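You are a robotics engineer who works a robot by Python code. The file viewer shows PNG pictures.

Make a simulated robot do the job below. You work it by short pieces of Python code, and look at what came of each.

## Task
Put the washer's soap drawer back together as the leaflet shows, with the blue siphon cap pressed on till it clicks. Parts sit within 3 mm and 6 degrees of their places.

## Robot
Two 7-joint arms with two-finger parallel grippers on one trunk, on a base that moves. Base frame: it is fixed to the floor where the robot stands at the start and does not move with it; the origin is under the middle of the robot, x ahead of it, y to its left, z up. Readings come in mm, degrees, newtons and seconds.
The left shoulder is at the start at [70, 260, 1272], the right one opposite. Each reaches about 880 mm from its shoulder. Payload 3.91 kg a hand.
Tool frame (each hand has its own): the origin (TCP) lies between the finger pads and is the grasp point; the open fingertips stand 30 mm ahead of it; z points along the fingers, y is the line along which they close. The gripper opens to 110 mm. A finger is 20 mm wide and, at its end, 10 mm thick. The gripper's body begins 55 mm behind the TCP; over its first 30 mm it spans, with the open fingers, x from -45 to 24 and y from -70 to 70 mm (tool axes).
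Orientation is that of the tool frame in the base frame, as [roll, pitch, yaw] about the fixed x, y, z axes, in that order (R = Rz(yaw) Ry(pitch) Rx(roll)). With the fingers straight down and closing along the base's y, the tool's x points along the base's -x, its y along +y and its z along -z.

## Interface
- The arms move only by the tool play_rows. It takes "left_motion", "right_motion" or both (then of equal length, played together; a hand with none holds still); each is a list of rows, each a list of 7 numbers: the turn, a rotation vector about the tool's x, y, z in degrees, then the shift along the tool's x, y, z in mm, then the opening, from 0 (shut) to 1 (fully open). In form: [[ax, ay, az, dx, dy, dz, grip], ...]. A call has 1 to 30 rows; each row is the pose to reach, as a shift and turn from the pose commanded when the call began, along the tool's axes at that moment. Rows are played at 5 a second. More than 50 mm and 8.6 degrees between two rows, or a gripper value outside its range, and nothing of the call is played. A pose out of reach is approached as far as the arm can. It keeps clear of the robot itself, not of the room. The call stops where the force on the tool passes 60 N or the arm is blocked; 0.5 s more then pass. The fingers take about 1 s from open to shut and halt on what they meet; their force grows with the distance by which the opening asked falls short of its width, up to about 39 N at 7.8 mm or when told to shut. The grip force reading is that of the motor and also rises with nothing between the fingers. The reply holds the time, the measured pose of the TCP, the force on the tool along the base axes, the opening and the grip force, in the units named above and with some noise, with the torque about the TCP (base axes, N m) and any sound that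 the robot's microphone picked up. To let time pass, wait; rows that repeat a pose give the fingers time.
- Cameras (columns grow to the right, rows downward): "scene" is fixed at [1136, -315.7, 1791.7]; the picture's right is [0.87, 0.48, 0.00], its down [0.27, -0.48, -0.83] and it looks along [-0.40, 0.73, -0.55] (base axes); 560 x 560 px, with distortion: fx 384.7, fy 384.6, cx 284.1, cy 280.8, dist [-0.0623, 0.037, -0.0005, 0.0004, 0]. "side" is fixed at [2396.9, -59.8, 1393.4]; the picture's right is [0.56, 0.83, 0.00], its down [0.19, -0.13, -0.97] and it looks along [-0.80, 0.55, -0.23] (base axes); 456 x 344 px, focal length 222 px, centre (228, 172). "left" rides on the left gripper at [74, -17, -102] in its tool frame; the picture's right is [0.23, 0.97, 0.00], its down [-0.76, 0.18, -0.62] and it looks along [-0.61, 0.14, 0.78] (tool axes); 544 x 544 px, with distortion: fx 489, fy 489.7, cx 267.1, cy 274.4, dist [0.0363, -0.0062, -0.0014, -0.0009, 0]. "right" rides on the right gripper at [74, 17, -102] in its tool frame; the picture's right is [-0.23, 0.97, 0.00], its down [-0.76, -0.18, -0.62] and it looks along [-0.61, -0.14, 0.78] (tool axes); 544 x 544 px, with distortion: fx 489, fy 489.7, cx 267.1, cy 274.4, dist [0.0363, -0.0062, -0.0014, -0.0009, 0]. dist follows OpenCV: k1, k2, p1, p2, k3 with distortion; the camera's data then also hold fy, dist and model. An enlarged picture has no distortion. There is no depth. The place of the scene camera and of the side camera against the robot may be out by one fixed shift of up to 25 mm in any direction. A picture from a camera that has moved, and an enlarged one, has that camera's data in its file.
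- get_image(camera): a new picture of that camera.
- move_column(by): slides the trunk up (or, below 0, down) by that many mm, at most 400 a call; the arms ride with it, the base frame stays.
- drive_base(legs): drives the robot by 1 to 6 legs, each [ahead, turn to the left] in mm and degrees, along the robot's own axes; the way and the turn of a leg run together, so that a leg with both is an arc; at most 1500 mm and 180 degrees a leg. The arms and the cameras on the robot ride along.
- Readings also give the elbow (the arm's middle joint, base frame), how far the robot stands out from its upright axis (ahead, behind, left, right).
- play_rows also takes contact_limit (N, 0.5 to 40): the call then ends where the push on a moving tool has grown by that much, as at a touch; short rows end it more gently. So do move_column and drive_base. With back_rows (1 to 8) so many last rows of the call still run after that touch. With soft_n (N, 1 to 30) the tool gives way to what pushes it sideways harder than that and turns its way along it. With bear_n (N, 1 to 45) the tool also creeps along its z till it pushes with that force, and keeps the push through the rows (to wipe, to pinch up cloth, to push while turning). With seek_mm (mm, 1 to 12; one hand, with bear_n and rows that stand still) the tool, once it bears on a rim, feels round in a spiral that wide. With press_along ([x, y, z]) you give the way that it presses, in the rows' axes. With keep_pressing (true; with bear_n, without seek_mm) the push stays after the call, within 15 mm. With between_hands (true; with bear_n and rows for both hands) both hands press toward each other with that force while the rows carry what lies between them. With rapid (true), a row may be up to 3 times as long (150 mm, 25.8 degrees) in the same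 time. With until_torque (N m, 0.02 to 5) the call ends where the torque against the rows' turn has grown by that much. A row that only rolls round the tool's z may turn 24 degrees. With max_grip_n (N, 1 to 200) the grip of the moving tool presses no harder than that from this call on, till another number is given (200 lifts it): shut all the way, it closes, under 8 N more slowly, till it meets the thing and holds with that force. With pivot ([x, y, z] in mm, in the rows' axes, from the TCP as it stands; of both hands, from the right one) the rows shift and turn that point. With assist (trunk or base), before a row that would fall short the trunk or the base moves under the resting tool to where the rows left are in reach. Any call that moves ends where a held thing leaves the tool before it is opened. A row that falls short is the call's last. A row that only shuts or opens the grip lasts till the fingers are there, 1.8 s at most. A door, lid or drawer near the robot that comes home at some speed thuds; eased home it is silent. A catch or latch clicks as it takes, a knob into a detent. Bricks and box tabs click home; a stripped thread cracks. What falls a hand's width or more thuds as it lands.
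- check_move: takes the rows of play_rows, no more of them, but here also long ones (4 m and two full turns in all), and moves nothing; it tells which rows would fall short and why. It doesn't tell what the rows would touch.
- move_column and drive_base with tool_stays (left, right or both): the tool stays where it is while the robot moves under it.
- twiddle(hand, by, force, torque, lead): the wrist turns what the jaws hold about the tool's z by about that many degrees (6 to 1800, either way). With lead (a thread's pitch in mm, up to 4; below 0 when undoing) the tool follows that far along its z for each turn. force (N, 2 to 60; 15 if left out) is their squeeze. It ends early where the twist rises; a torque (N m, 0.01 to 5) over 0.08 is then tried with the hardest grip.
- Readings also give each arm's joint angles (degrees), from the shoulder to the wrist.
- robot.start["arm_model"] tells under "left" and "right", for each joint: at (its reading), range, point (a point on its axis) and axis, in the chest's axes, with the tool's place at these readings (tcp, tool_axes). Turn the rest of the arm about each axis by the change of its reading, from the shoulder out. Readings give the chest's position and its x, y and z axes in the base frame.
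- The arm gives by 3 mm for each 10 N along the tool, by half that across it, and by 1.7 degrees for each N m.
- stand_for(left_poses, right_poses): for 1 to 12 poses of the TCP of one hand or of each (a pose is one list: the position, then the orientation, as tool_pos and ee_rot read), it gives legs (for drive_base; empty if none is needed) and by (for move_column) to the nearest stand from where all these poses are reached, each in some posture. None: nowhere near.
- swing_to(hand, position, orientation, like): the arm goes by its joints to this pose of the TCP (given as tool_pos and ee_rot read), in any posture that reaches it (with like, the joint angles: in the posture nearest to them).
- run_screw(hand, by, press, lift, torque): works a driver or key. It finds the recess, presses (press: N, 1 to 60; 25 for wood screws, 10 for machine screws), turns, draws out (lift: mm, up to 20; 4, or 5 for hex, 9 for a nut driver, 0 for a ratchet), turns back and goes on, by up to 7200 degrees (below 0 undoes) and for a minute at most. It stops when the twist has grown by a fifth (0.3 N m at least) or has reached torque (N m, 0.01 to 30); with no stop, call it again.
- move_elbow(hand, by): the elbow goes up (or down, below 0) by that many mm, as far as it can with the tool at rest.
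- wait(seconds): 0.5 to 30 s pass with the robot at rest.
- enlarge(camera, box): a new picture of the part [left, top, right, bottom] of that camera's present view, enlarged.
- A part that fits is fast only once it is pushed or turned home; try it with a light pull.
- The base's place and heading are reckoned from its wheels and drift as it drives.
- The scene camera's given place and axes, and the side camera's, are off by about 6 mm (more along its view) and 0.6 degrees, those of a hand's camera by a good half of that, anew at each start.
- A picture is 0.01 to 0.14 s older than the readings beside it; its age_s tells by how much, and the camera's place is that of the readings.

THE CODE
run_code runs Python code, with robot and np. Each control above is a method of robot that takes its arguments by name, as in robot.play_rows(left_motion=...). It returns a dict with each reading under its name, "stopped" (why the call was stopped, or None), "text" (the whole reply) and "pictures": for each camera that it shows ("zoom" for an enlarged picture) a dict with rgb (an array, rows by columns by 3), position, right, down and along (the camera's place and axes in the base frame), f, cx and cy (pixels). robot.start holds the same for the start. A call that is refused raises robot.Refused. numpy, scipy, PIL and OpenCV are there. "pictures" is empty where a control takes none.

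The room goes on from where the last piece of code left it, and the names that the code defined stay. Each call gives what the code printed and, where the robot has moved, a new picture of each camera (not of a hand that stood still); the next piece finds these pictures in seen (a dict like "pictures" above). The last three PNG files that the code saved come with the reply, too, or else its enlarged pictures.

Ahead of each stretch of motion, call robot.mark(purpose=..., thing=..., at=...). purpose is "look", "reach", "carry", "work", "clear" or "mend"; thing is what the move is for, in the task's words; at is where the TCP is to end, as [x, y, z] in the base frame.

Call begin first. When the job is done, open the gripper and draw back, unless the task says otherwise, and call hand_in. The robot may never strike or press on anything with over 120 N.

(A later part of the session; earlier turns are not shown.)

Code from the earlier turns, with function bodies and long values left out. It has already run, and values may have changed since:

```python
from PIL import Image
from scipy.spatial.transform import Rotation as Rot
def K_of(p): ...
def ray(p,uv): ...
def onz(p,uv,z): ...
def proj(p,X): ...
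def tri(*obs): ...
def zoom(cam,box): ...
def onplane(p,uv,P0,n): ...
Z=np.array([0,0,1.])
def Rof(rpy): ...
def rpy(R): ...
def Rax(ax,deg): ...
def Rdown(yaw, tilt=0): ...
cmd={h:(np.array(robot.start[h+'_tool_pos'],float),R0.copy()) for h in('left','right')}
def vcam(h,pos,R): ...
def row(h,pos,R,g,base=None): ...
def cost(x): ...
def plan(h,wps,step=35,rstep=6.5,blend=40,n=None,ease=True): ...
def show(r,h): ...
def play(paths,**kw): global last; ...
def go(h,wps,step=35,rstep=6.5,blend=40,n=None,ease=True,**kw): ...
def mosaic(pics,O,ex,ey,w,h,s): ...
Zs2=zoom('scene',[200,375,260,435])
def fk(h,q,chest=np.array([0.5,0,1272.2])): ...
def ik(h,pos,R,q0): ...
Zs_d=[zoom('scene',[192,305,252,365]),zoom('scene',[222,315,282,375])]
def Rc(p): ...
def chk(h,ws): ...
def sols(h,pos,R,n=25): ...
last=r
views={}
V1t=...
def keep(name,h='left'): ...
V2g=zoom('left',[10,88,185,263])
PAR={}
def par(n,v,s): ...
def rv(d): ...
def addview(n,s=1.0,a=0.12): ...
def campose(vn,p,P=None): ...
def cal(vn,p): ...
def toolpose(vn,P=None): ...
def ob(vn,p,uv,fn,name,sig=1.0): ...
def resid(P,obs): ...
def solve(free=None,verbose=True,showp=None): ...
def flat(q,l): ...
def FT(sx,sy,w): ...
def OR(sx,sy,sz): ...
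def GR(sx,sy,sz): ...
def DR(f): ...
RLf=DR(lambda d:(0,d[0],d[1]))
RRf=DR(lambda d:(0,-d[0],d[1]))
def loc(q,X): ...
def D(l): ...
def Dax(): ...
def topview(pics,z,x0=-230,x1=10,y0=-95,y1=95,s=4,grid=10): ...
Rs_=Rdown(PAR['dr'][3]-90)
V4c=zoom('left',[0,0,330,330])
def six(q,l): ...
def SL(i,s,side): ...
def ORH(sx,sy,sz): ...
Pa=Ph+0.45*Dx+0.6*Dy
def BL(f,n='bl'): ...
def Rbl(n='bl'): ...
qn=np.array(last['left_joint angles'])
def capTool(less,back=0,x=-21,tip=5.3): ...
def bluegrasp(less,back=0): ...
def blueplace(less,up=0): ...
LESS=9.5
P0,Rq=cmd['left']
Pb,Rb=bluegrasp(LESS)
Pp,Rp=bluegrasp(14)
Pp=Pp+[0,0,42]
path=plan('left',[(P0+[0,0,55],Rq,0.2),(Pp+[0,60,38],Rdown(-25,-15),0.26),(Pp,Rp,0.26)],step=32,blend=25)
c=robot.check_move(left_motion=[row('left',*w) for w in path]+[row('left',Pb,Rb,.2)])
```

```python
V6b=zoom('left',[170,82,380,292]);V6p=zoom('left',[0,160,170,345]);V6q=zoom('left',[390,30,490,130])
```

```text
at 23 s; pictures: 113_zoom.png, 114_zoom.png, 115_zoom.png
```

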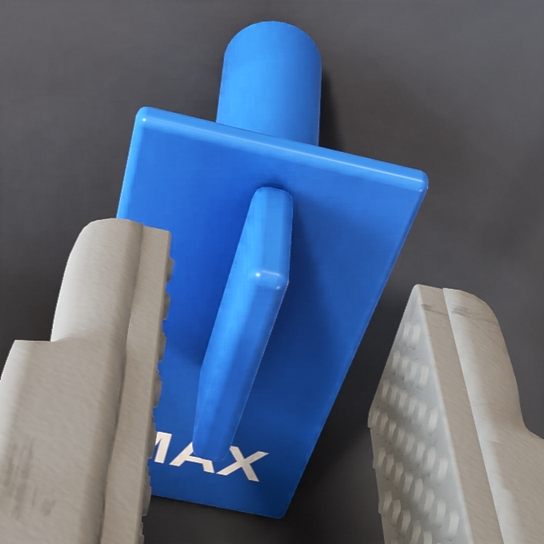

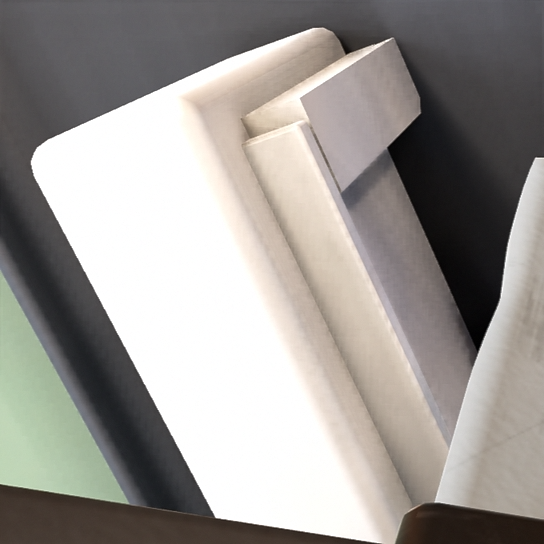

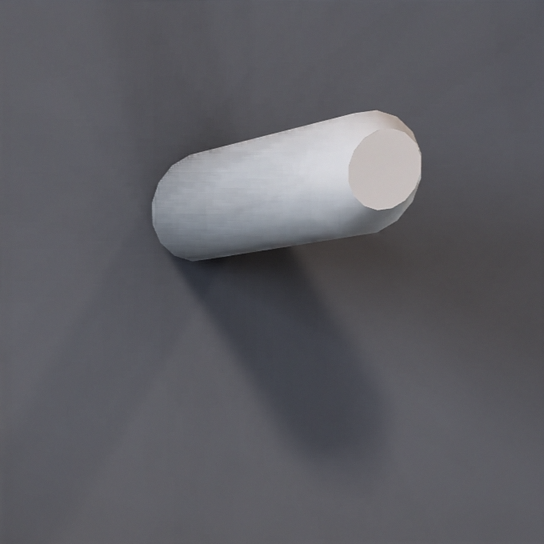

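```python
addview('v6');par('tubeR',[9.3],1)
ob('v6',V6q,(385,169),lambda P:P['pin'],'pin')
for uv,f,s in [((139,105),lambda d:(0,d[0],-d[2]),1.5),((430,172),lambda d:(0,-d[0],-d[2]),1.5),((135,116),lambda d:(0,d[0],0),2),((430,187),lambda d:(0,-d[0],0),2),((281,520),lambda d:(-d[1],-d[0],0),1.5),
   ((265,279),lambda d:(d[3],0,d[5]),2),((207,463),lambda d:(d[4],0,d[5]),2),((275,188),lambda d:(d[3],0,0),2)]:
    ob('v6',V6b,uv,BL(f),'bl',s)
ob('v6',V6b,(276,21),lambda P:six(P['bl'],(P['bld'][6]+P['tubeR'][0],0,-P['bld'][7])),'tube',3)
ob('v6',V6b,(219,95),lambda P:np.array([six(P['bl'],(P['bld'][6],P['tubeR'][0],z)) for z in(0,-40)]),'tubeL',1.5)
ob('v6',V6b,(320.5,105),lambda P:np.array([six(P['bl'],(P['bld'][6],-P['tubeR'][0],z)) for z in(0,-40)]),'tubeR',1.5)
solve(showp=['mount','bl','bld','tubeR','view_v6','dr'])
t,R=toolpose('v6');print('tool-cmd',(t-cmd['left'][0]).round(2),np.degrees(Rot.from_matrix(R@cmd['left'][1].T).as_rotvec()).round(2))
print(bluegrasp(LESS)[0],Pb)
```

```text
mount [-3.45, -1.36, -3.11, 0.2, 0.16, -0.08] +- [0.27, 0.3, 0.5, 0.1, 0.09, 0.08]
dr [632.88, 476.85, 839.52, 12.88] +- [0.7, 0.64, 1.03, 0.11]
bl [531.34, 184.29, 895.03, 164.87, -0.21, -34.9] +- [0.6, 0.57, 0.93, 0.19, 0.27, 0.35]
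bld [21.3, 84.75, 2.84, -6.67, -47.82, 19.33, -17.3, 45.88] +- [0.13, 0.63, 0.31, 0.35, 0.63, 0.39, 0.99, 1.22]
view_v6 [-0.24, 0.04, 0.41, 0.03, -0.03, 0.02] +- [0.62, 0.63, 0.71, 0.11, 0.11, 0.1]
tubeR [8.72] +- [0.21]
rms 0.72 [('scene', 'orh[1, 1, 0]', [2.5, -1.1]), ('scene', 'bl', [2.7, -1.3]), ('v6', 'tube', [3.0, 0.2])]
tool-cmd [-0.73 -0.13 -1.49] [-0.17 -0.21  0.25]
[563.29012243 175.55178433 914.45936617] [562.8493082  175.68421813 914.78398459]
at 23 s; pictures: none, as the robot has not moved
```

```python
cmd['left']=(cmd['left'][0]-[0,0,1.0],cmd['left'][1])
Pb,Rb=bluegrasp(LESS);Pb=Pb+[0.6,0,0.4];Rb=rv([0.1,0.15,-0.2])@Rb
robot.mark(purpose='reach',thing='blue siphon cap',at=Pb.tolist())
r=go('left',[(Pb,Rb,0.18)],step=18);keep('v7')
V7a=zoom('left',[175,90,415,330]);V7p=zoom('left',[0,160,200,360])
```

```text
left t 24.8 stop None pos [564.2, 176.4, 915.4] rot [179.8, -25.8, 164.7] F [0.8, -0.9, 0.1] T [-0.02, -0.01, -0.03] open 18.7 gf 0.1 j [91.3, -5.2, -143.5, 46.2, -73.8, 51.9, 120.6]
   left joints allow a turn about the tool's z of [300.0, -60.0]
mount vs reading [ 74.05 -19.24 -99.33] vs cmd [  73.83  -18.19 -100.17] rot vs cmd [ 0.    0.32 -0.07] rot vs reading [ 0.01  0.08 -0.08]
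at 25 s; pictures: scene, left, side, 118_zoom.png, 119_zoom.png
```

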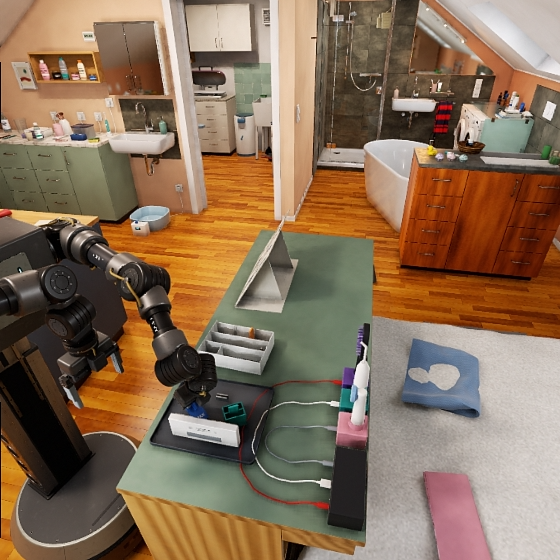

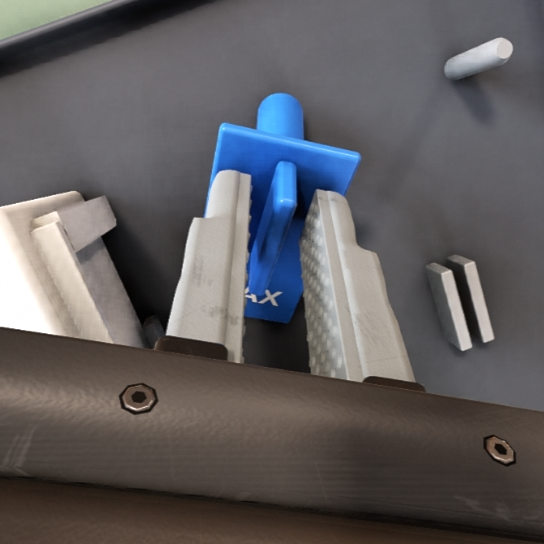

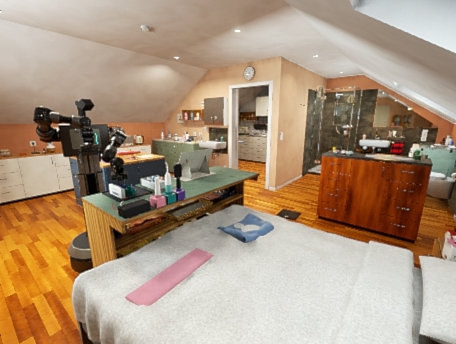

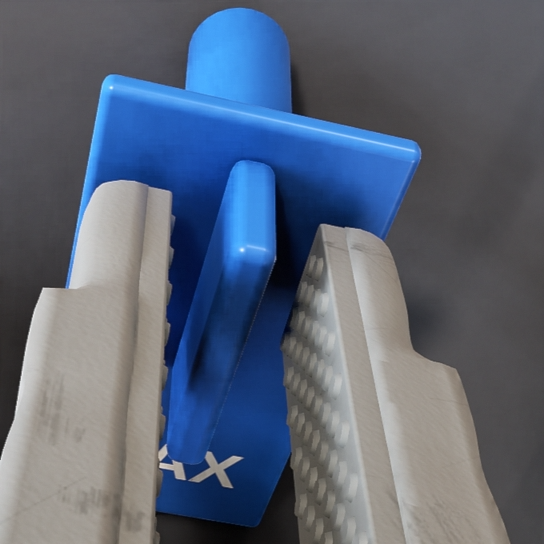

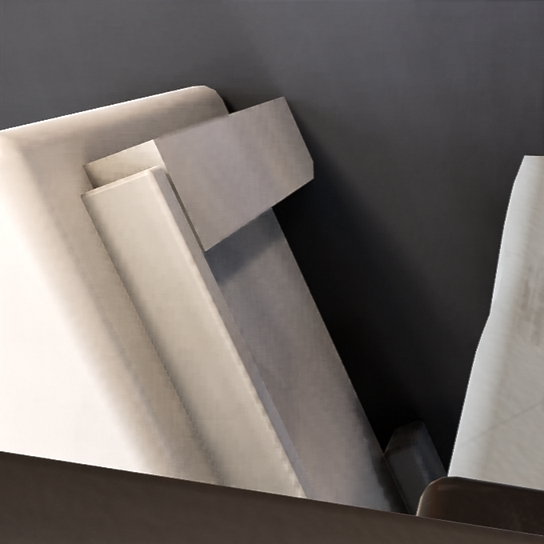

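```python
addview('v7')
for uv,f,s in [((105,72),lambda d:(0,d[0],-d[2]),1.5),((421,141),lambda d:(0,-d[0],-d[2]),1.5),((100,85),lambda d:(0,d[0],0),2),((422,158),lambda d:(0,-d[0],0),2),((256,529),lambda d:(-d[1],-d[0],0),1.5),
   ((251,257),lambda d:(d[3],0,d[5]),2),((184,465),lambda d:(d[4],0,d[5]),2),((254,162),lambda d:(d[3],0,0),2)]:
    ob('v7',V7a,uv,BL(f),'bl',s)
ob('v7',V7a,(186,75),lambda P:np.array([six(P['bl'],(P['bld'][6],P['tubeR'][0],z)) for z in(0,-40)]),'tubeL',1.5)
ob('v7',V7a,(291,85),lambda P:np.array([six(P['bl'],(P['bld'][6],-P['tubeR'][0],z)) for z in(0,-40)]),'tubeR',1.5)
ob('v7',V7a,(249,9),lambda P:six(P['bl'],(P['bld'][6]+P['tubeR'][0],0,-P['bld'][7])),'tube',3)
solve(free=['bl','bld','tubeR','view_v6','view_v7'])
t,R=toolpose('v7');print('tip centre in cap',Rbl().T@(t+30*R[:,2]-PAR['bl'][:3]),np.degrees(Rot.from_matrix(capTool(LESS)[1].T@Rbl().T@R).as_rotvec()))
capInTool=(R.T@(PAR['bl'][:3]-t),R.T@Rbl())
if abs((Rbl().T@(t+30*R[:,2]-PAR['bl'][:3]))[1])<1.2:
    r=play({'left':[(Pb,Rb,0.0)]});keep('v8');V8a=zoom('left',[175,90,415,330])
```

```text
bl [531.42, 184.27, 895.02, 164.85, -0.22, -35.11] +- [0.16, 0.14, 0.35, 0.13, 0.22, 0.3]
bld [21.29, 84.84, 3.06, -6.52, -47.33, 19.46, -17.08, 45.43] +- [0.1, 0.54, 0.25, 0.25, 0.52, 0.33, 0.78, 1.09]
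tubeR [8.71] +- [0.15]
view_v6 [-0.19, 0.01, 0.31, 0.05, -0.01, 0.01] +- [0.39, 0.41, 0.42, 0.1, 0.1, 0.08]
view_v7 [0.32, 1.2, 1.73, 0.04, -0.08, 0.01] +- [0.35, 0.36, 0.64, 0.11, 0.12, 0.11]
rms 0.72 [('scene', 'orh[1, 1, 0]', [2.5, -1.1]), ('v1', 'bl', [-0.8, -2.7]), ('scene', 'bl', [2.7, -1.3]), ('v6', 'tube', [3.1, 0.2])]
tip centre in cap [-20.0445283   -0.19162793   6.31769697] [-0.08630001  0.12434223  0.17554157]
left t 25.4 stop None pos [564.4, 176.4, 915.2] rot [179.8, -25.9, 164.7] F [0.1, 0.5, -0.2] T [0.01, 0.01, -0.02] open 4.9 gf 39.0 j [91.3, -5.2, -143.6, 46.1, -73.7, 52.0, 120.5]
   left_mean force [0.06, 0.2, -0.07]
   right_mean force [-0.22, 0.16, -0.12]
   left joints allow a turn about the tool's z of [300.0, -60.0]
mount vs reading [ 74.09 -19.21 -99.16] vs cmd [  73.43  -18.11 -100.02] rot vs cmd [ 0.    0.34 -0.08] rot vs reading [-0.02  0.01 -0.09]
at 25 s; pictures: scene, left, side, 123_zoom.png
```

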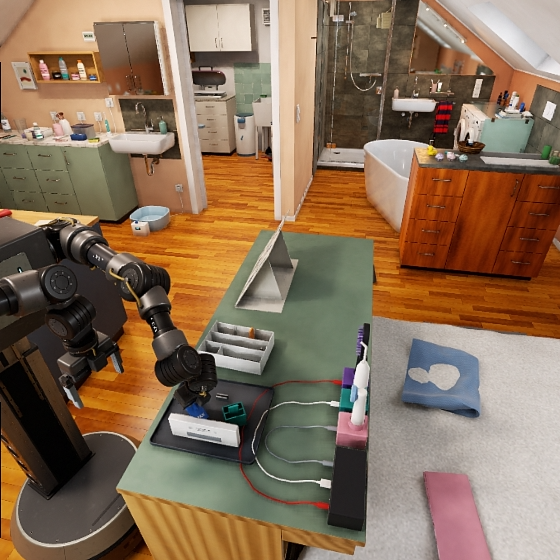

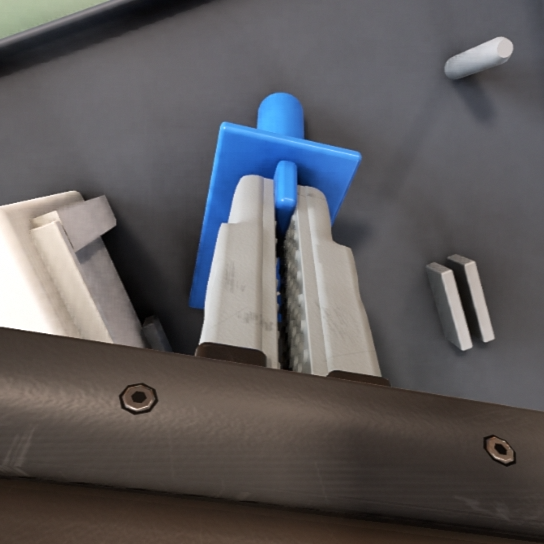

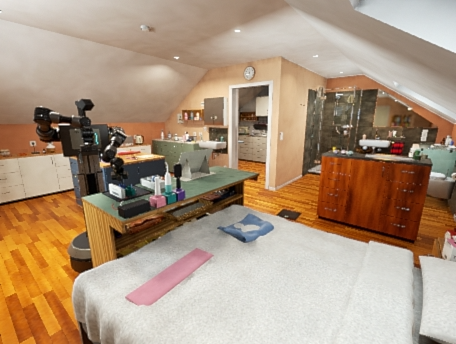

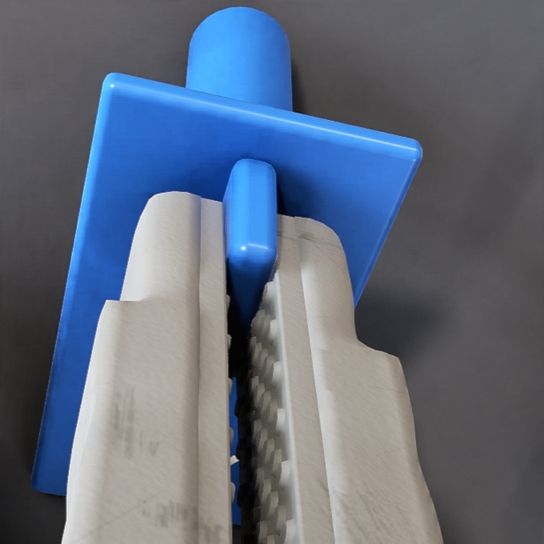

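```python
def toolFor(inTool,pos,R): Rt=R@inTool[1].T;return np.array(pos)-Rt@inTool[0],Rt
RD=Rax(Z,PAR['dr'][3])
Pc,Rcap=toolFor(capInTool,D((-4.7,-0.1,45.5+43.6+8)),RD);Pc=Pc-[0,0,0.7]
path=plan('left',[(Pb+[-4,0,40],bluegrasp(14)[1],0),((575,250,1010),Rdown(-75,-3),0),(Pc+[0,-8,36],Rax(Z,6)@Rcap@Rax([0,1,0],3),0),(Pc,Rcap,0)],step=30,rstep=7.8,blend=25)
cp=np.array([(0,21,-3),(0,-21,-3),(-85,21,-3),(-85,-21,-3),(-17,0,-46)],float)
for P,R,g in path[::2]+[path[-1]]:
    W=P+(R@(capInTool[0]+cp@capInTool[1].T).T).T;print(P.round(0),'tube',W[4].round(0),'front',W[2].round(0),W[3].round(0))
c=robot.check_move(left_motion=[row('left',*w) for w in path]+[row('left',Pc-[0,0,52],Rcap,0)]);print(c['text'],len(path))
if c['text'].startswith('every'):
    robot.mark(purpose='carry',thing='blue siphon cap',at=(Pc-[0,0,44]).tolist())
    r=play({'left':path});keep('v9')
    V9a=zoom('left',[175,40,395,260]);S9=zoom('scene',[228,312,283,367])
```

```text
[563. 176. 928.] tube [520. 187. 858.] front [593. 146. 857.] [604. 186. 857.]
[562. 185. 961.] tube [527. 198. 888.] front [594. 149. 893.] [609. 188. 893.]
[565. 202. 974.] tube [537. 218. 899.] front [590. 155. 911.] [615. 189. 909.]
[569. 219. 987.] tube [550. 237. 910.] front [584. 164. 928.] [617. 191. 926.]
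[ 572.  237. 1000.] tube [562. 255. 921.] front [577. 176. 945.] [614. 194. 944.]
[ 577.  261. 1009.] tube [573. 276. 928.] front [567. 198. 956.] [608. 206. 956.]
[ 584.  298. 1010.] tube [582. 311. 929.] front [557. 238. 959.] [599. 235. 958.]
[ 590.  335. 1009.] tube [591. 345. 928.] front [548. 282. 961.] [588. 269. 959.]
[ 597.  371. 1009.] tube [599. 380. 927.] front [542. 330. 962.] [577. 307. 961.]
[ 604.  408. 1008.] tube [606. 414. 927.] front [539. 382. 964.] [567. 350. 963.]
[ 610.  445. 1008.] tube [613. 447. 926.] front [540. 434. 965.] [559. 397. 964.]
[614. 469. 984.] tube [613. 469. 903.] front [541. 472. 944.] [552. 431. 944.]
[614. 472. 972.] tube [612. 472. 890.] front [541. 477. 933.] [550. 436. 933.]
every row is in reach 24
left t 30.7 stop None pos [614.4, 472.2, 972.1] rot [-179.8, 9.1, 12.7] F [-0.2, -0.2, 0.1] T [0.03, -0.01, -0.02] open 4.8 gf 38.7 j [97.4, 26.9, -141.4, 41.7, -68.9, 43.6, -61.2]
   left joints allow a turn about the tool's z of [110.0, -250.0]
mount vs reading [  72.01  -17.39 -102.22] vs cmd [  72.27  -16.65 -103.05] rot vs cmd [ 0.27 -0.25 -0.06] rot vs reading [-0.09 -0.05 -0.01]
at 31 s; pictures: scene, left, side, 128_zoom.png, 129_zoom.png
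```

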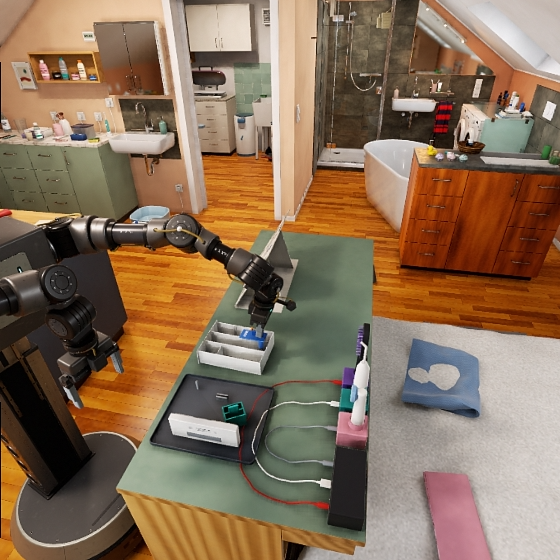

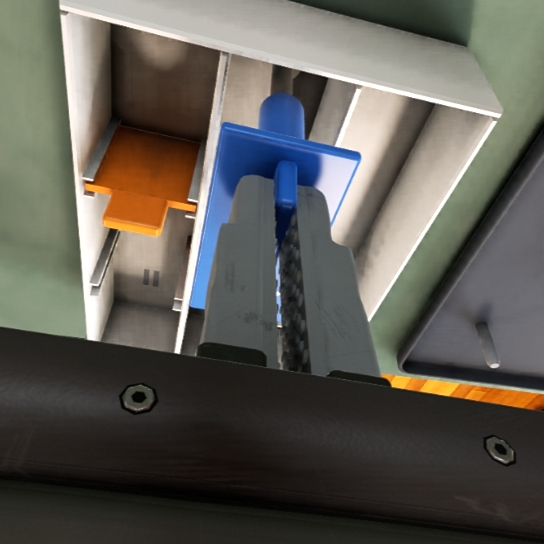

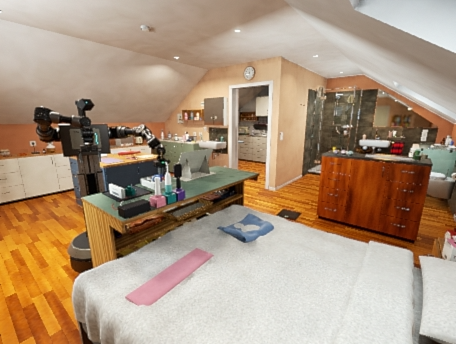

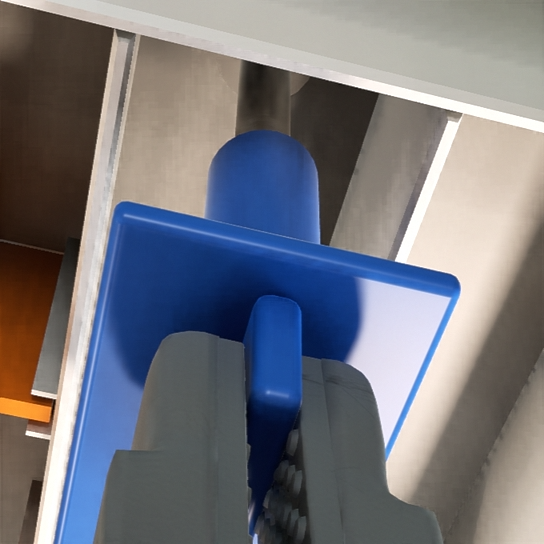

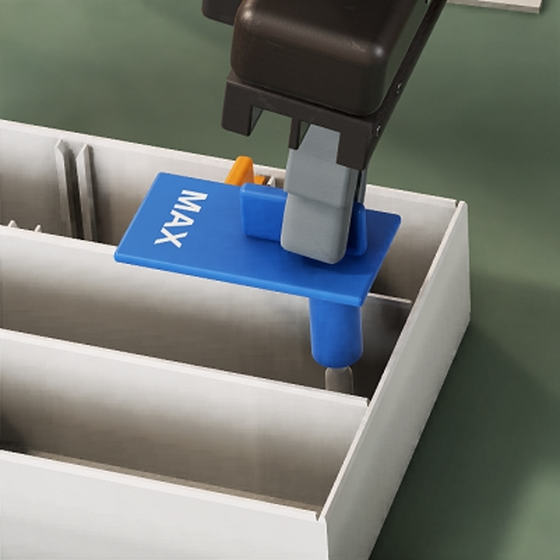

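```python
V9b=zoom('left',[45,0,305,260]);V9c=zoom('left',[330,20,530,220]);S9b=zoom('scene',[246,332,276,362])
```

```text
at 31 s; pictures: 131_zoom.png, 132_zoom.png, 133_zoom.png
```

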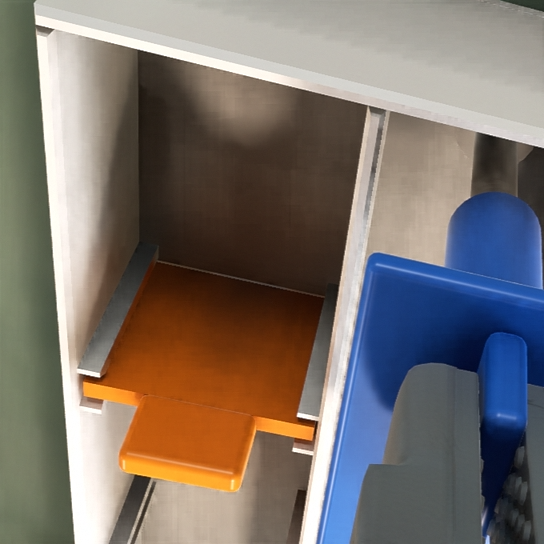

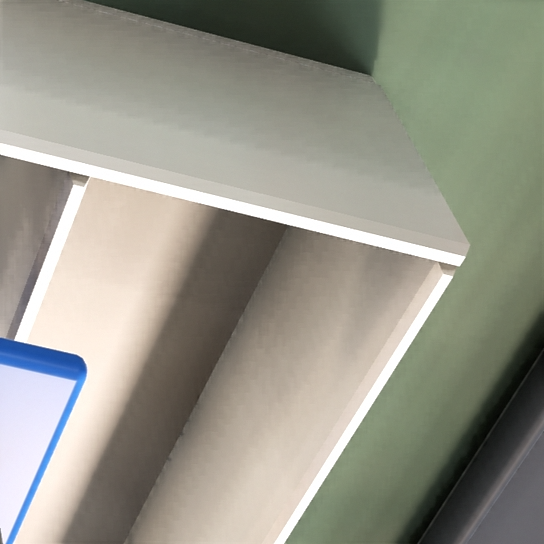

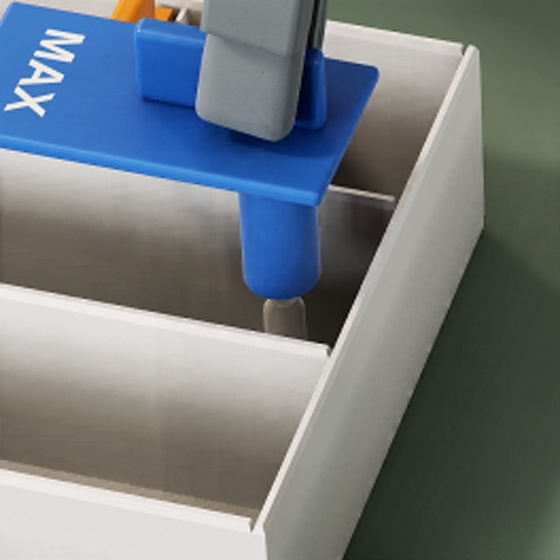

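```python
addview('v9')
par('blh',[*D((-4.7,0,97)),12.9,0,0],[5,5,5,1,1,1])
ob('v9',V9b,(33,13),RLf,'RL',2);ob('v9',V9c,(471,247),RRf,'RR',2);ob('v9',V9c,(374,76),DR(lambda d:(0,-d[0],0)),'RRb',3)
ob('v9',V9b,(101,375),SL(0,1,0),'sl',2);ob('v9',V9b,(297,415),SL(0,1,1),'sl',2)
PAX=lambda P:np.array([flat(P['dr'],(P['drd'][5],P['drd'][6],z)) for z in(5,40)])
TAX=lambda P:np.array([six(P['blh'],(P['bld'][6],0,z)) for z in(0,-40)])
ob('v9',V9a,(264,100),PAX,'pax');ob('v9',V9a,(262.5,200),TAX,'tax');ob('scene',S9b,(284.3,320),PAX,'pax');ob('scene',S9b,(281.3,260),TAX,'tax');ob('scene',S9b,(278.8,210),TAX,'tax')
for vn,p,uv,f,s in [('scene',S9,(159,171),lambda d:(-d[1],d[0],0),1.5),('scene',S9,(113.5,256),lambda d:(-d[1],-d[0],0),1.5),('scene',S9,(361,299),lambda d:(0,-d[0],0),1.5),('scene',S9,(402,215),lambda d:(0,d[0],0),1.5),
  ('v9',V9a,(119,199),lambda d:(0,d[0],-d[2]),1.5),('v9',V9a,(460,275),lambda d:(0,-d[0],-d[2]),1.5),('v9',V9a,(114,212),lambda d:(0,d[0],0),2),('v9',V9a,(461,293),lambda d:(0,-d[0],0),2),('v9',V9a,(276,399),lambda d:(d[3],0,d[5]),2),('v9',V9a,(279,296),lambda d:(d[3],0,0),2)]:
    ob(vn,p,uv,BL(f,'blh'),'blh',s)
ob('scene',S9b,(283,299),lambda P:six(P['blh'],(P['bld'][6]+0.34*P['tubeR'][0],-0.94*P['tubeR'][0],-P['bld'][7])),'tubeb',2)
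ob('v9',V9a,(274,131),lambda P:six(P['blh'],(P['bld'][6]+P['tubeR'][0],0,-P['bld'][7])),'tube',3)
solve(showp=['mount','blh','bld','tubeR','view_v9','dr','drd'])
d=PAR['bld']
for nm,l in dict(tubebottom=(d[6],0,-d[7]),tubetop=(d[6],0,0),front=(-d[1],0,0),rear=(0,0,0)).items():print(nm,loc(PAR['dr'],six(PAR['blh'],l)).round(2))
```

```text
mount [-3.46, -1.42, -3.33, 0.17, 0.16, -0.07] +- [0.26, 0.28, 0.48, 0.1, 0.09, 0.08]
dr [632.58, 476.84, 839.67, 12.95] +- [0.56, 0.53, 0.86, 0.1]
drd [77.89, 54.78, -219.43, 85.02, 1.23, -22.02, -0.21, 43.46] +- [0.2, 0.48, 0.49, 0.24, 0.82, 0.2, 0.17, 0.51]
bld [21.28, 84.81, 3.12, -6.44, -47.24, 19.52, -17.26, 45.38] +- [0.09, 0.41, 0.21, 0.2, 0.49, 0.29, 0.36, 0.52]
tubeR [8.72] +- [0.14]
view_v9 [0.71, -0.13, -0.45, -0.05, -0.03, -0.15] +- [0.71, 0.63, 0.62, 0.11, 0.11, 0.11]
blh [627.93, 475.28, 936.47, 12.66, 0.04, -0.32] +- [0.59, 0.54, 0.74, 0.27, 0.23, 0.37]
rms 0.71 [('v1', 'bl', [-0.7, -2.9]), ('scene', 'bl', [2.7, -1.4]), ('v6', 'tube', [3.1, 0.5])]
tubebottom [-21.9   -0.36  51.33]
tubetop [-22.15  -0.39  96.71]
front [-8.969e+01 -6.000e-02  9.633e+01]
rear [-4.88 -0.48 96.8 ]
at 31 s; pictures: none, as the robot has not moved
```

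```python
Dx,Dy=Dax();Pc2=Pc+0.15*Dy-0.1*Dx;Rc2=Rax(Z,0.15)@Rcap
robot.mark(purpose='carry',thing='blue siphon cap',at=(Pc2-[0,0,44]).tolist())
path=[(Pc2-[0,0,d],Rc2,0) for d in [4,8,12,17,22,27,31,35,38,40.5,42.5,44,45.5]]
z0=last['left_tool_pos'][2]
r=play({'left':path},contact_limit=6);print('down',z0-r['left_tool_pos'][2]);print(r['text'])
if r['stopped']: cmd['left']=(Pc2-[0,0,z0-r['left_tool_pos'][2]],Rc2)
keep('v10');S10=zoom('scene',[228,312,283,367])
```

```text
left t 33.6 stop None pos [613.9, 473.2, 930.0] rot [-180.0, 9.3, 12.7] F [1.2, 0.8, 4.3] T [0.05, -0.07, 0.02] open 4.8 gf 38.8 j [91.0, 25.4, -140.0, 35.4, -67.3, 43.8, -62.5]
   left joints allow a turn about the tool's z of [120.0, -250.0]
down 42.10000000000002
t: 33.6
left_tool_pos: [613.9, 473.2, 930.0]
left_ee_rot: [-180.0, 9.3, 12.7]
left_ft_force: [1.2, 0.8, 4.3]
left_wrist_torque: [0.05, -0.07, 0.02]
left_opening: 4.8
left_grasp_force: 38.8
left_joint angles: [91.0, 25.4, -140.0, 35.4, -67.3, 43.8, -62.5]
left_elbow: [419.4, 404.1, 1255.5]
right_tool_pos: [455.9, 1.5, 1111.8]
right_ee_rot: [180.0, 0.0, 180.0]
right_ft_force: [-0.3, -0.8, -0.2]
right_wrist_torque: [-0.03, 0.01, -0.02]
right_opening: 110.0
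right_grasp_force: 0.0
right_joint angles: [113.7, 0.5, -101.5, 100.5, -74.5, 21.2, -169.6]
right_elbow: [417.7, -234.0, 1416.9]
left joints allow a turn about the tool's z of: [120.0, -250.0]
trunk travel left (down, up): [-784.0, 156.0]
robot x, y, heading: [-1.9, -0.3, 0.1]
stands out: [725.0, 284.0, 536.0, 323.0]
chest position: [-0.1, -0.7, 1273.4]
chest axes: [[1.0, 0.0, 0.0003], [0.0, 1.0, 0.0], [-0.0003, 0.0, 1.0]]
mount vs reading [ 73.14 -16.69 -99.93] vs cmd [  73.09  -17.01 -103.79] rot vs cmd [ 0.17 -0.12 -0.02] rot vs reading [ 0.04 -0.07  0.15]
at 34 s; pictures: scene, left, side, 136_zoom.png
```

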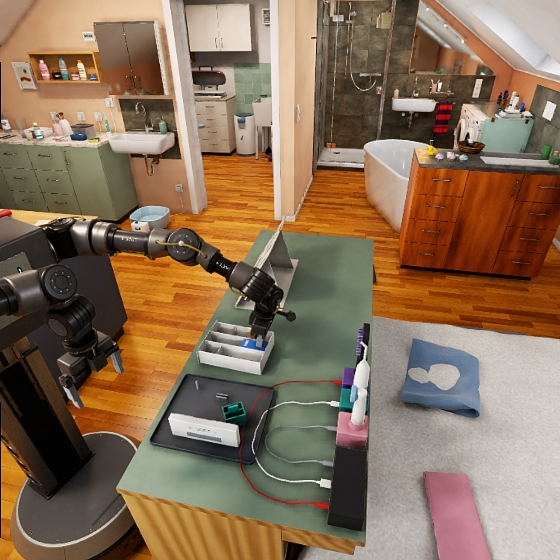

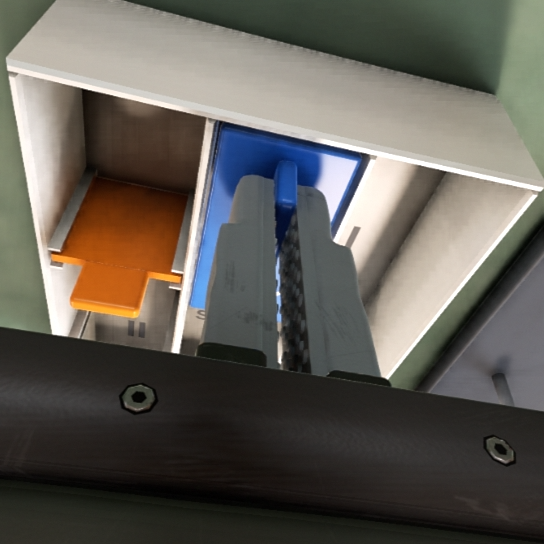

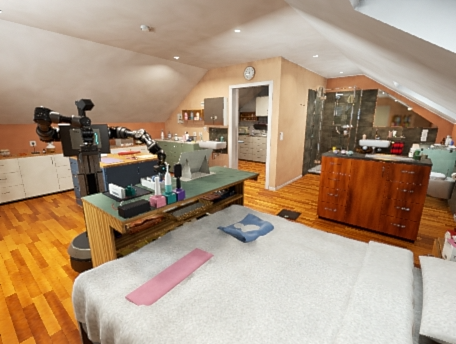

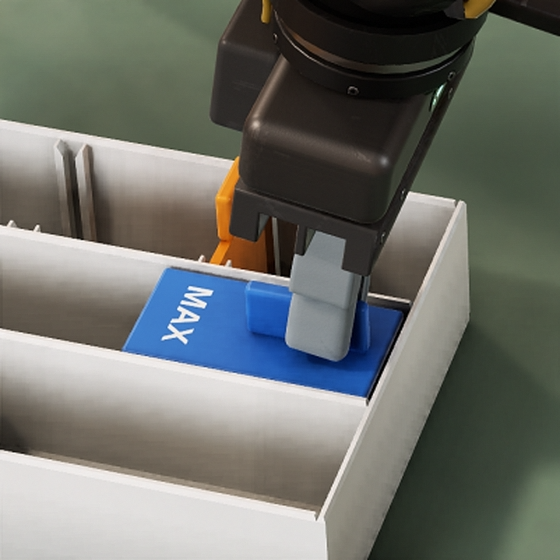

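```python
P0,Rq=cmd['left']
path=[(P0-[0,0,d],Rq,0) for d in [1.2,2.4,3.6,4.8,6,7]]
c=robot.check_move(left_motion=[row('left',*w) for w in path]);print(c['text'])
if c['text'].startswith('every'):
    robot.mark(purpose='work',thing='blue siphon cap',at=(P0-[0,0,1]).tolist())
    r=play({'left':path},contact_limit=24);print('down',z0-r['left_tool_pos'][2])
    keep('v11');S11=zoom('scene',[228,312,283,367])
```

```text
every row is in reach
left t 35.0 stop None pos [615.2, 472.3, 928.0] rot [-179.9, 9.3, 12.8] F [0.7, 2.2, 14.9] T [-0.01, 0.08, -0.04] open 4.8 gf 38.9 j [90.5, 24.8, -140.8, 34.3, -66.8, 44.8, -62.6]
   left joints allow a turn about the tool's z of [120.0, -250.0]
   heard snap
down 44.10000000000002
mount vs reading [ 71.45 -17.3  -99.83] vs cmd [  71.6   -16.43 -108.82] rot vs cmd [ 0.17 -0.11 -0.  ] rot vs reading [-0.06 -0.08  0.09]
at 35 s; pictures: scene, side, 141_zoom.png
```

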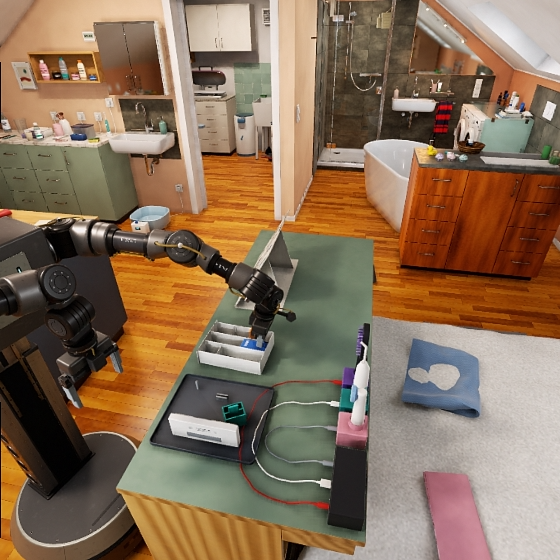

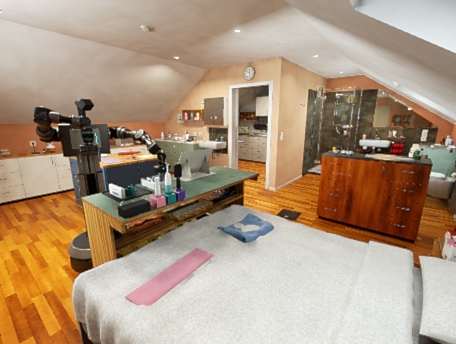

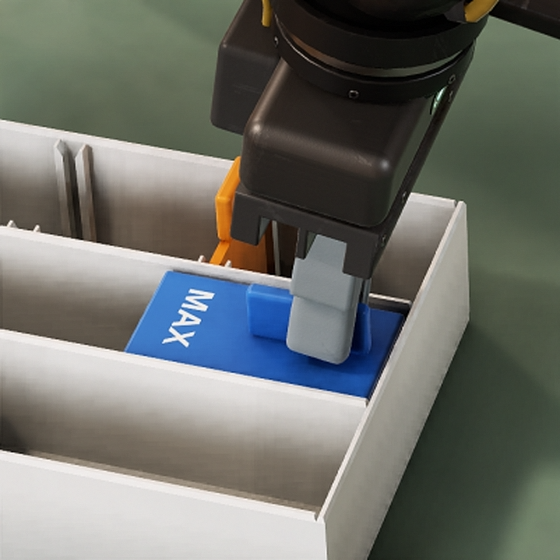

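```python
robot.mark(purpose='work',thing='blue siphon cap',at=(Pc2-[0,0,42.5]).tolist())
r=play({'left':[(Pc2-[0,0,d],Rc2,0) for d in [49,45.5,43.5,42.3,42.3]]});print('down',z0-r['left_tool_pos'][2])
keep('v12');S12=zoom('scene',[228,312,283,367])
Image.fromarray(np.hstack([S11['rgb'],S12['rgb']])).save('a.png');Image.fromarray(np.hstack([views['v11']['p']['rgb'],views['v12']['p']['rgb']])).save('b.png')
```

```text
left t 36.4 stop None pos [614.3, 474.1, 929.7] rot [180.0, 9.1, 12.8] F [0.5, -0.2, -4.1] T [0.03, -0.25, 0.03] open 4.8 gf 39.1 j [91.2, 25.6, -139.6, 35.9, -67.3, 43.2, -62.5]
   left joints allow a turn about the tool's z of [120.0, -250.0]
down 42.39999999999998
mount vs reading [  73.6   -17.27 -101.52] vs cmd [  74.31  -18.54 -102.28] rot vs cmd [ 0.18 -0.21 -0.14] rot vs reading [ 0.01  0.03 -0.06]
at 36 s; pictures: scene, side, a.png, b.png
```

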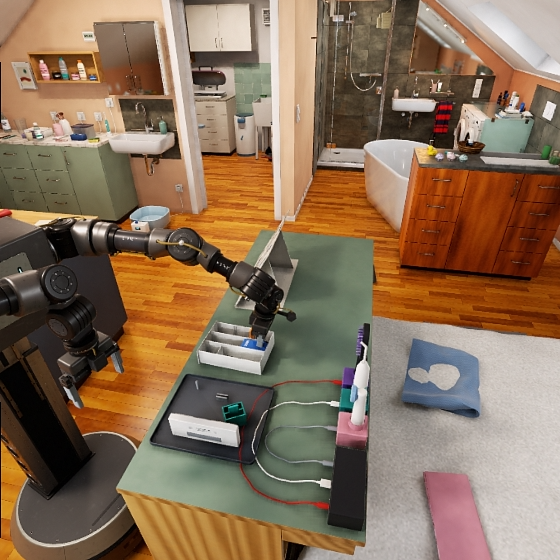

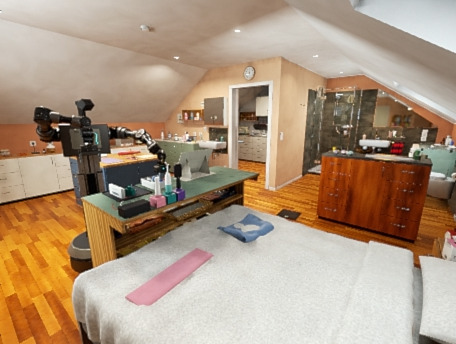

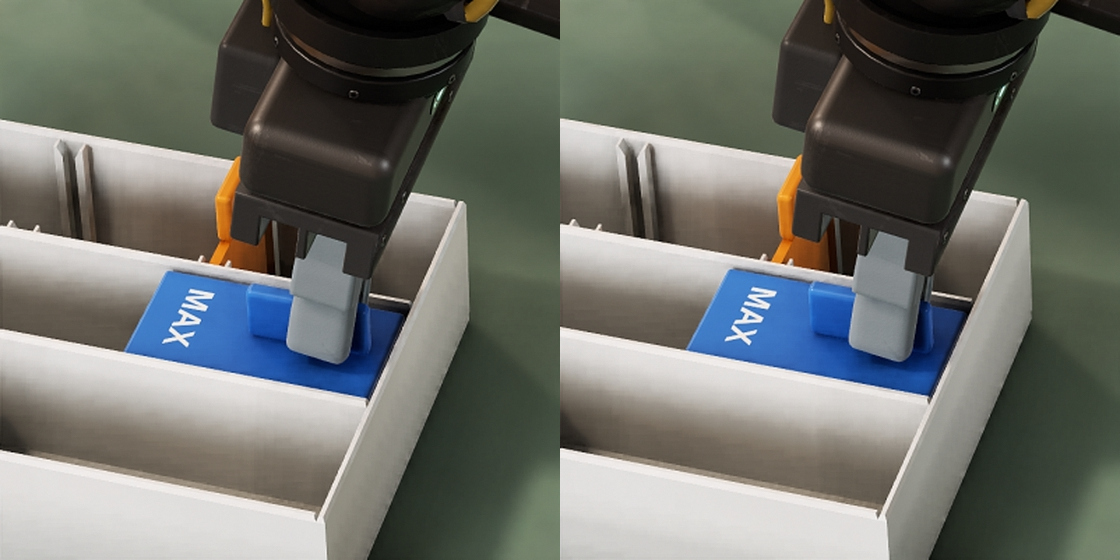

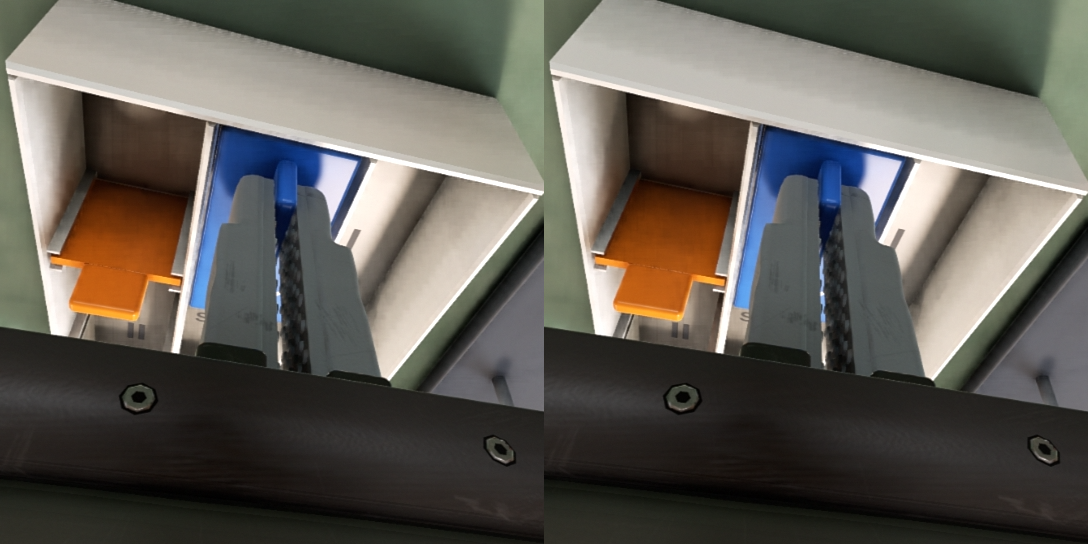

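```python
g2=cal('v2',V2g);gs=cal('scene',Zs2);Gy=Rax(Z,PAR['gr'][3])[:,1];print(PAR['gr'],PAR['grd'])
for p,uv in [(g2,(182,340)),(g2,(274,486)),(g2,(226,267)),(g2,(186,197)),(gs,(266,294)),(gs,(353,274))]: print(loc(PAR['gr'],onplane(p,uv,PAR['gr'][:3],Gy)).round(1))
c4=cal('v4',V4c)
for uv in [(124,399),(131,399),(125,507),(131,508)]: print(loc(PAR['dr'],onz(c4,uv,PAR['dr'][2]+55)).round(1))
print(loc(PAR['dr'],onz(c4,(166,428),PAR['dr'][2]+5)).round(1))
a_=topview([cal('v1',t) for t in V1t[:4]],55,-230,-140,-95,-10,6,5);b_=topview([cal('scene',Zs_d[0])],55,-230,-140,-95,-10,6,5)
Image.fromarray(np.hstack([a_,b_])).save('a.png');Image.fromarray(Zs_d[0]['rgb']).save('b.png')
```

```text
[677.66637109 212.34999328 845.58341272  47.51823296] [28.98397259 23.65671137 45.51967251]
[-13.    0.   65.3]
[13.5 -0.  64.8]
[-13.3  -0.   43.3]
[-25.1   0.   43.2]
[-13.2   0.   67.5]
[13.5 -0.  65.4]
[-154.3  -25.5   55. ]
[-152.4  -25.    55. ]
[-154.3  -68.8   55. ]
[-152.4  -68.8   55. ]
[-153.8  -74.7    5. ]
at 36 s; pictures: a.png, b.png
```

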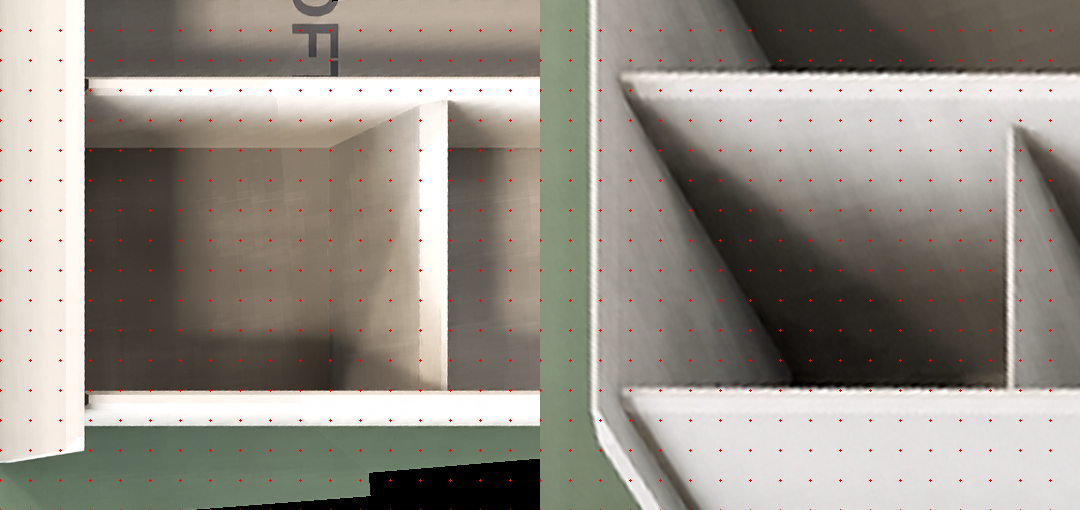

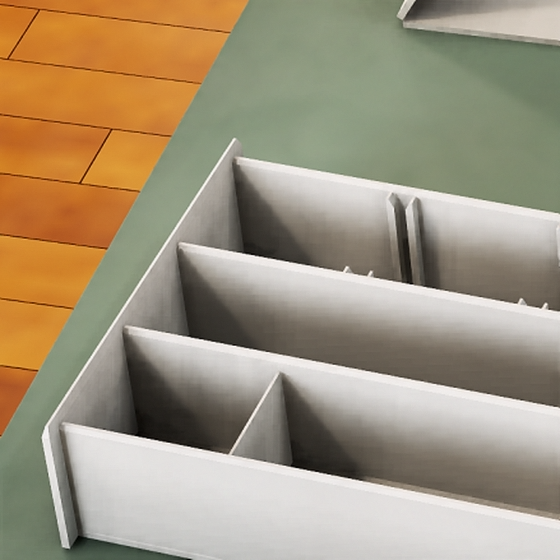

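```python
Pr=Pc2-[0,0,44.3]
robot.mark(purpose='clear',thing='blue siphon cap',at=(Pr+[0,0,45]).tolist())
r=play({'left':[(Pr,Rc2,0),(Pr,Rc2,0.17)]})
Pgr=flat(PAR['gr'],(0,0,79))+[0.5,0,0];Rgr=Rdown(PAR['gr'][3]-180)
path=plan('left',[(Pr+[0,0,58],Rc2@Rax([0,1,0],3),0.17),(Pgr+[0,0,60],Rgr,0.24),(Pgr,Rgr,0.22)],step=32,blend=26)
c=robot.check_move(left_motion=[row('left',*w) for w in path]);print(c['text'],len(path),[w[0].round(0).tolist() for w in path])
if c['text'].startswith('every'):
    robot.mark(purpose='reach',thing='green insert',at=Pgr.tolist())
    r=play({'left':path});keep('v13')
    V13=zoom('left',[150,50,430,330]);S13=zoom('scene',[222,315,282,375])
```

```text
left t 37.2 stop None pos [614.9, 473.5, 930.2] rot [180.0, 9.0, 12.8] F [0.0, 0.3, -0.1] T [-0.01, 0.01, -0.01] open 18.7 gf 0.1 j [91.2, 25.8, -139.1, 36.2, -67.3, 42.7, -62.4]
   left joints allow a turn about the tool's z of [120.0, -250.0]
every row is in reach 14 [[613.0, 472.0, 941.0], [614.0, 472.0, 967.0], [617.0, 459.0, 984.0], [624.0, 431.0, 985.0], [631.0, 401.0, 985.0], [639.0, 371.0, 985.0], [646.0, 341.0, 985.0], [653.0, 312.0, 985.0], [661.0, 282.0, 985.0], [668.0, 252.0, 985.0], [675.0, 225.0, 982.0], [678.0, 213.0, 964.0], [678.0, 212.0, 938.0], [678.0, 212.0, 925.0]]
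left t 40.3 stop None pos [678.0, 212.4, 926.6] rot [-179.8, -0.2, 47.4] F [-0.5, 0.1, -0.4] T [0.0, 0.02, -0.03] open 24.5 gf 0.0 j [88.6, 4.8, -120.4, 36.1, -69.9, 23.2, -6.9]
   left joints allow a turn about the tool's z of [190.0, -200.0]
mount vs reading [ 73.06 -16.13 -99.49] vs cmd [  72.66  -15.78 -101.82] rot vs cmd [ 0.21  0.02 -0.1 ] rot vs reading [-0.07  0.01  0.01]
at 40 s; pictures: scene, left, side, 151_zoom.png, 152_zoom.png
```

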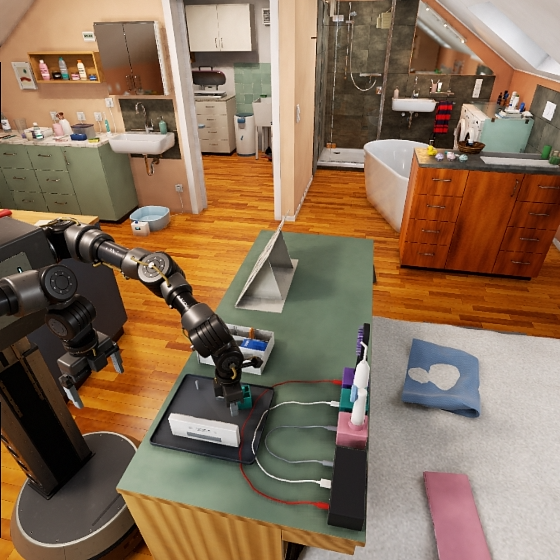

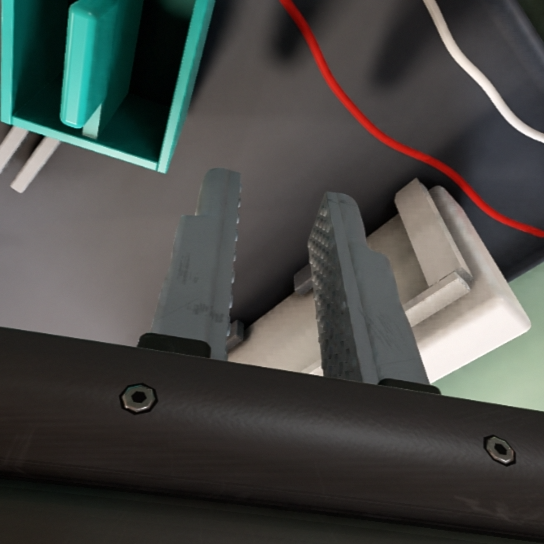

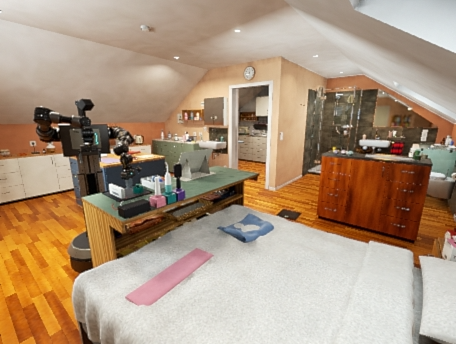

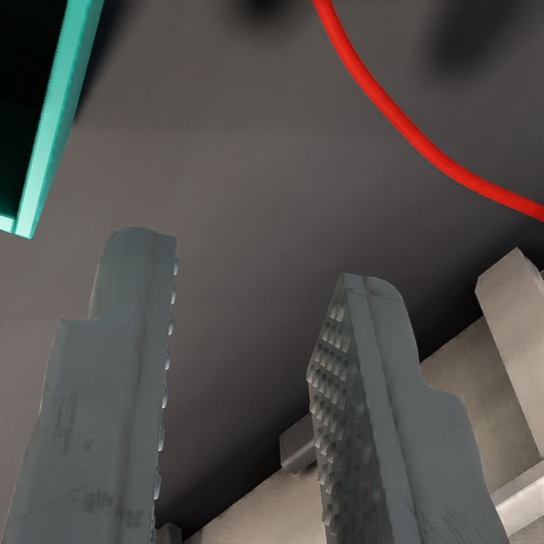

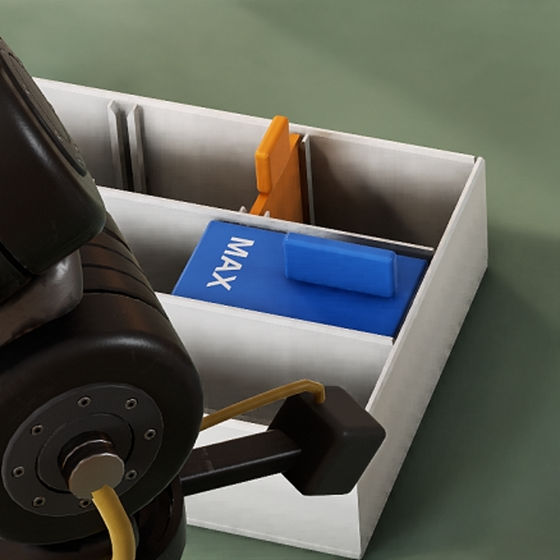

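```python
print(last['text'])
S13b=zoom('scene',[145,360,285,480]);V13g=zoom('left',[0,0,225,225]);V13p=zoom('left',[340,170,544,390])
```

```text
t: 40.3
left_tool_pos: [678.0, 212.4, 926.6]
left_ee_rot: [-179.8, -0.2, 47.4]
left_ft_force: [-0.5, 0.1, -0.4]
left_wrist_torque: [0.0, 0.02, -0.03]
left_opening: 24.5
left_grasp_force: 0.0
left_joint angles: [88.6, 4.8, -120.4, 36.1, -69.9, 23.2, -6.9]
left_elbow: [446.0, 264.8, 1247.1]
right_tool_pos: [457.0, 0.7, 1111.7]
right_ee_rot: [180.0, 0.0, 180.0]
right_ft_force: [-0.6, 0.6, -0.4]
right_wrist_torque: [-0.01, -0.01, 0.03]
right_opening: 110.0
right_grasp_force: 0.0
right_joint angles: [113.7, 0.5, -101.5, 100.5, -74.5, 21.2, -169.6]
right_elbow: [417.7, -234.0, 1416.9]
left joints allow a turn about the tool's z of: [190.0, -200.0]
trunk travel left (down, up): [-784.0, 156.0]
robot x, y, heading: [-1.9, -0.3, 0.1]
stands out: [736.0, 284.0, 347.0, 323.0]
chest position: [-0.5, -1.0, 1273.9]
chest axes: [[1.0, 0.0, -0.0003], [0.0, 1.0, 0.0001], [0.0003, -0.0001, 1.0]]
at 40 s; pictures: 154_zoom.png, 155_zoom.png, 156_zoom.png
```

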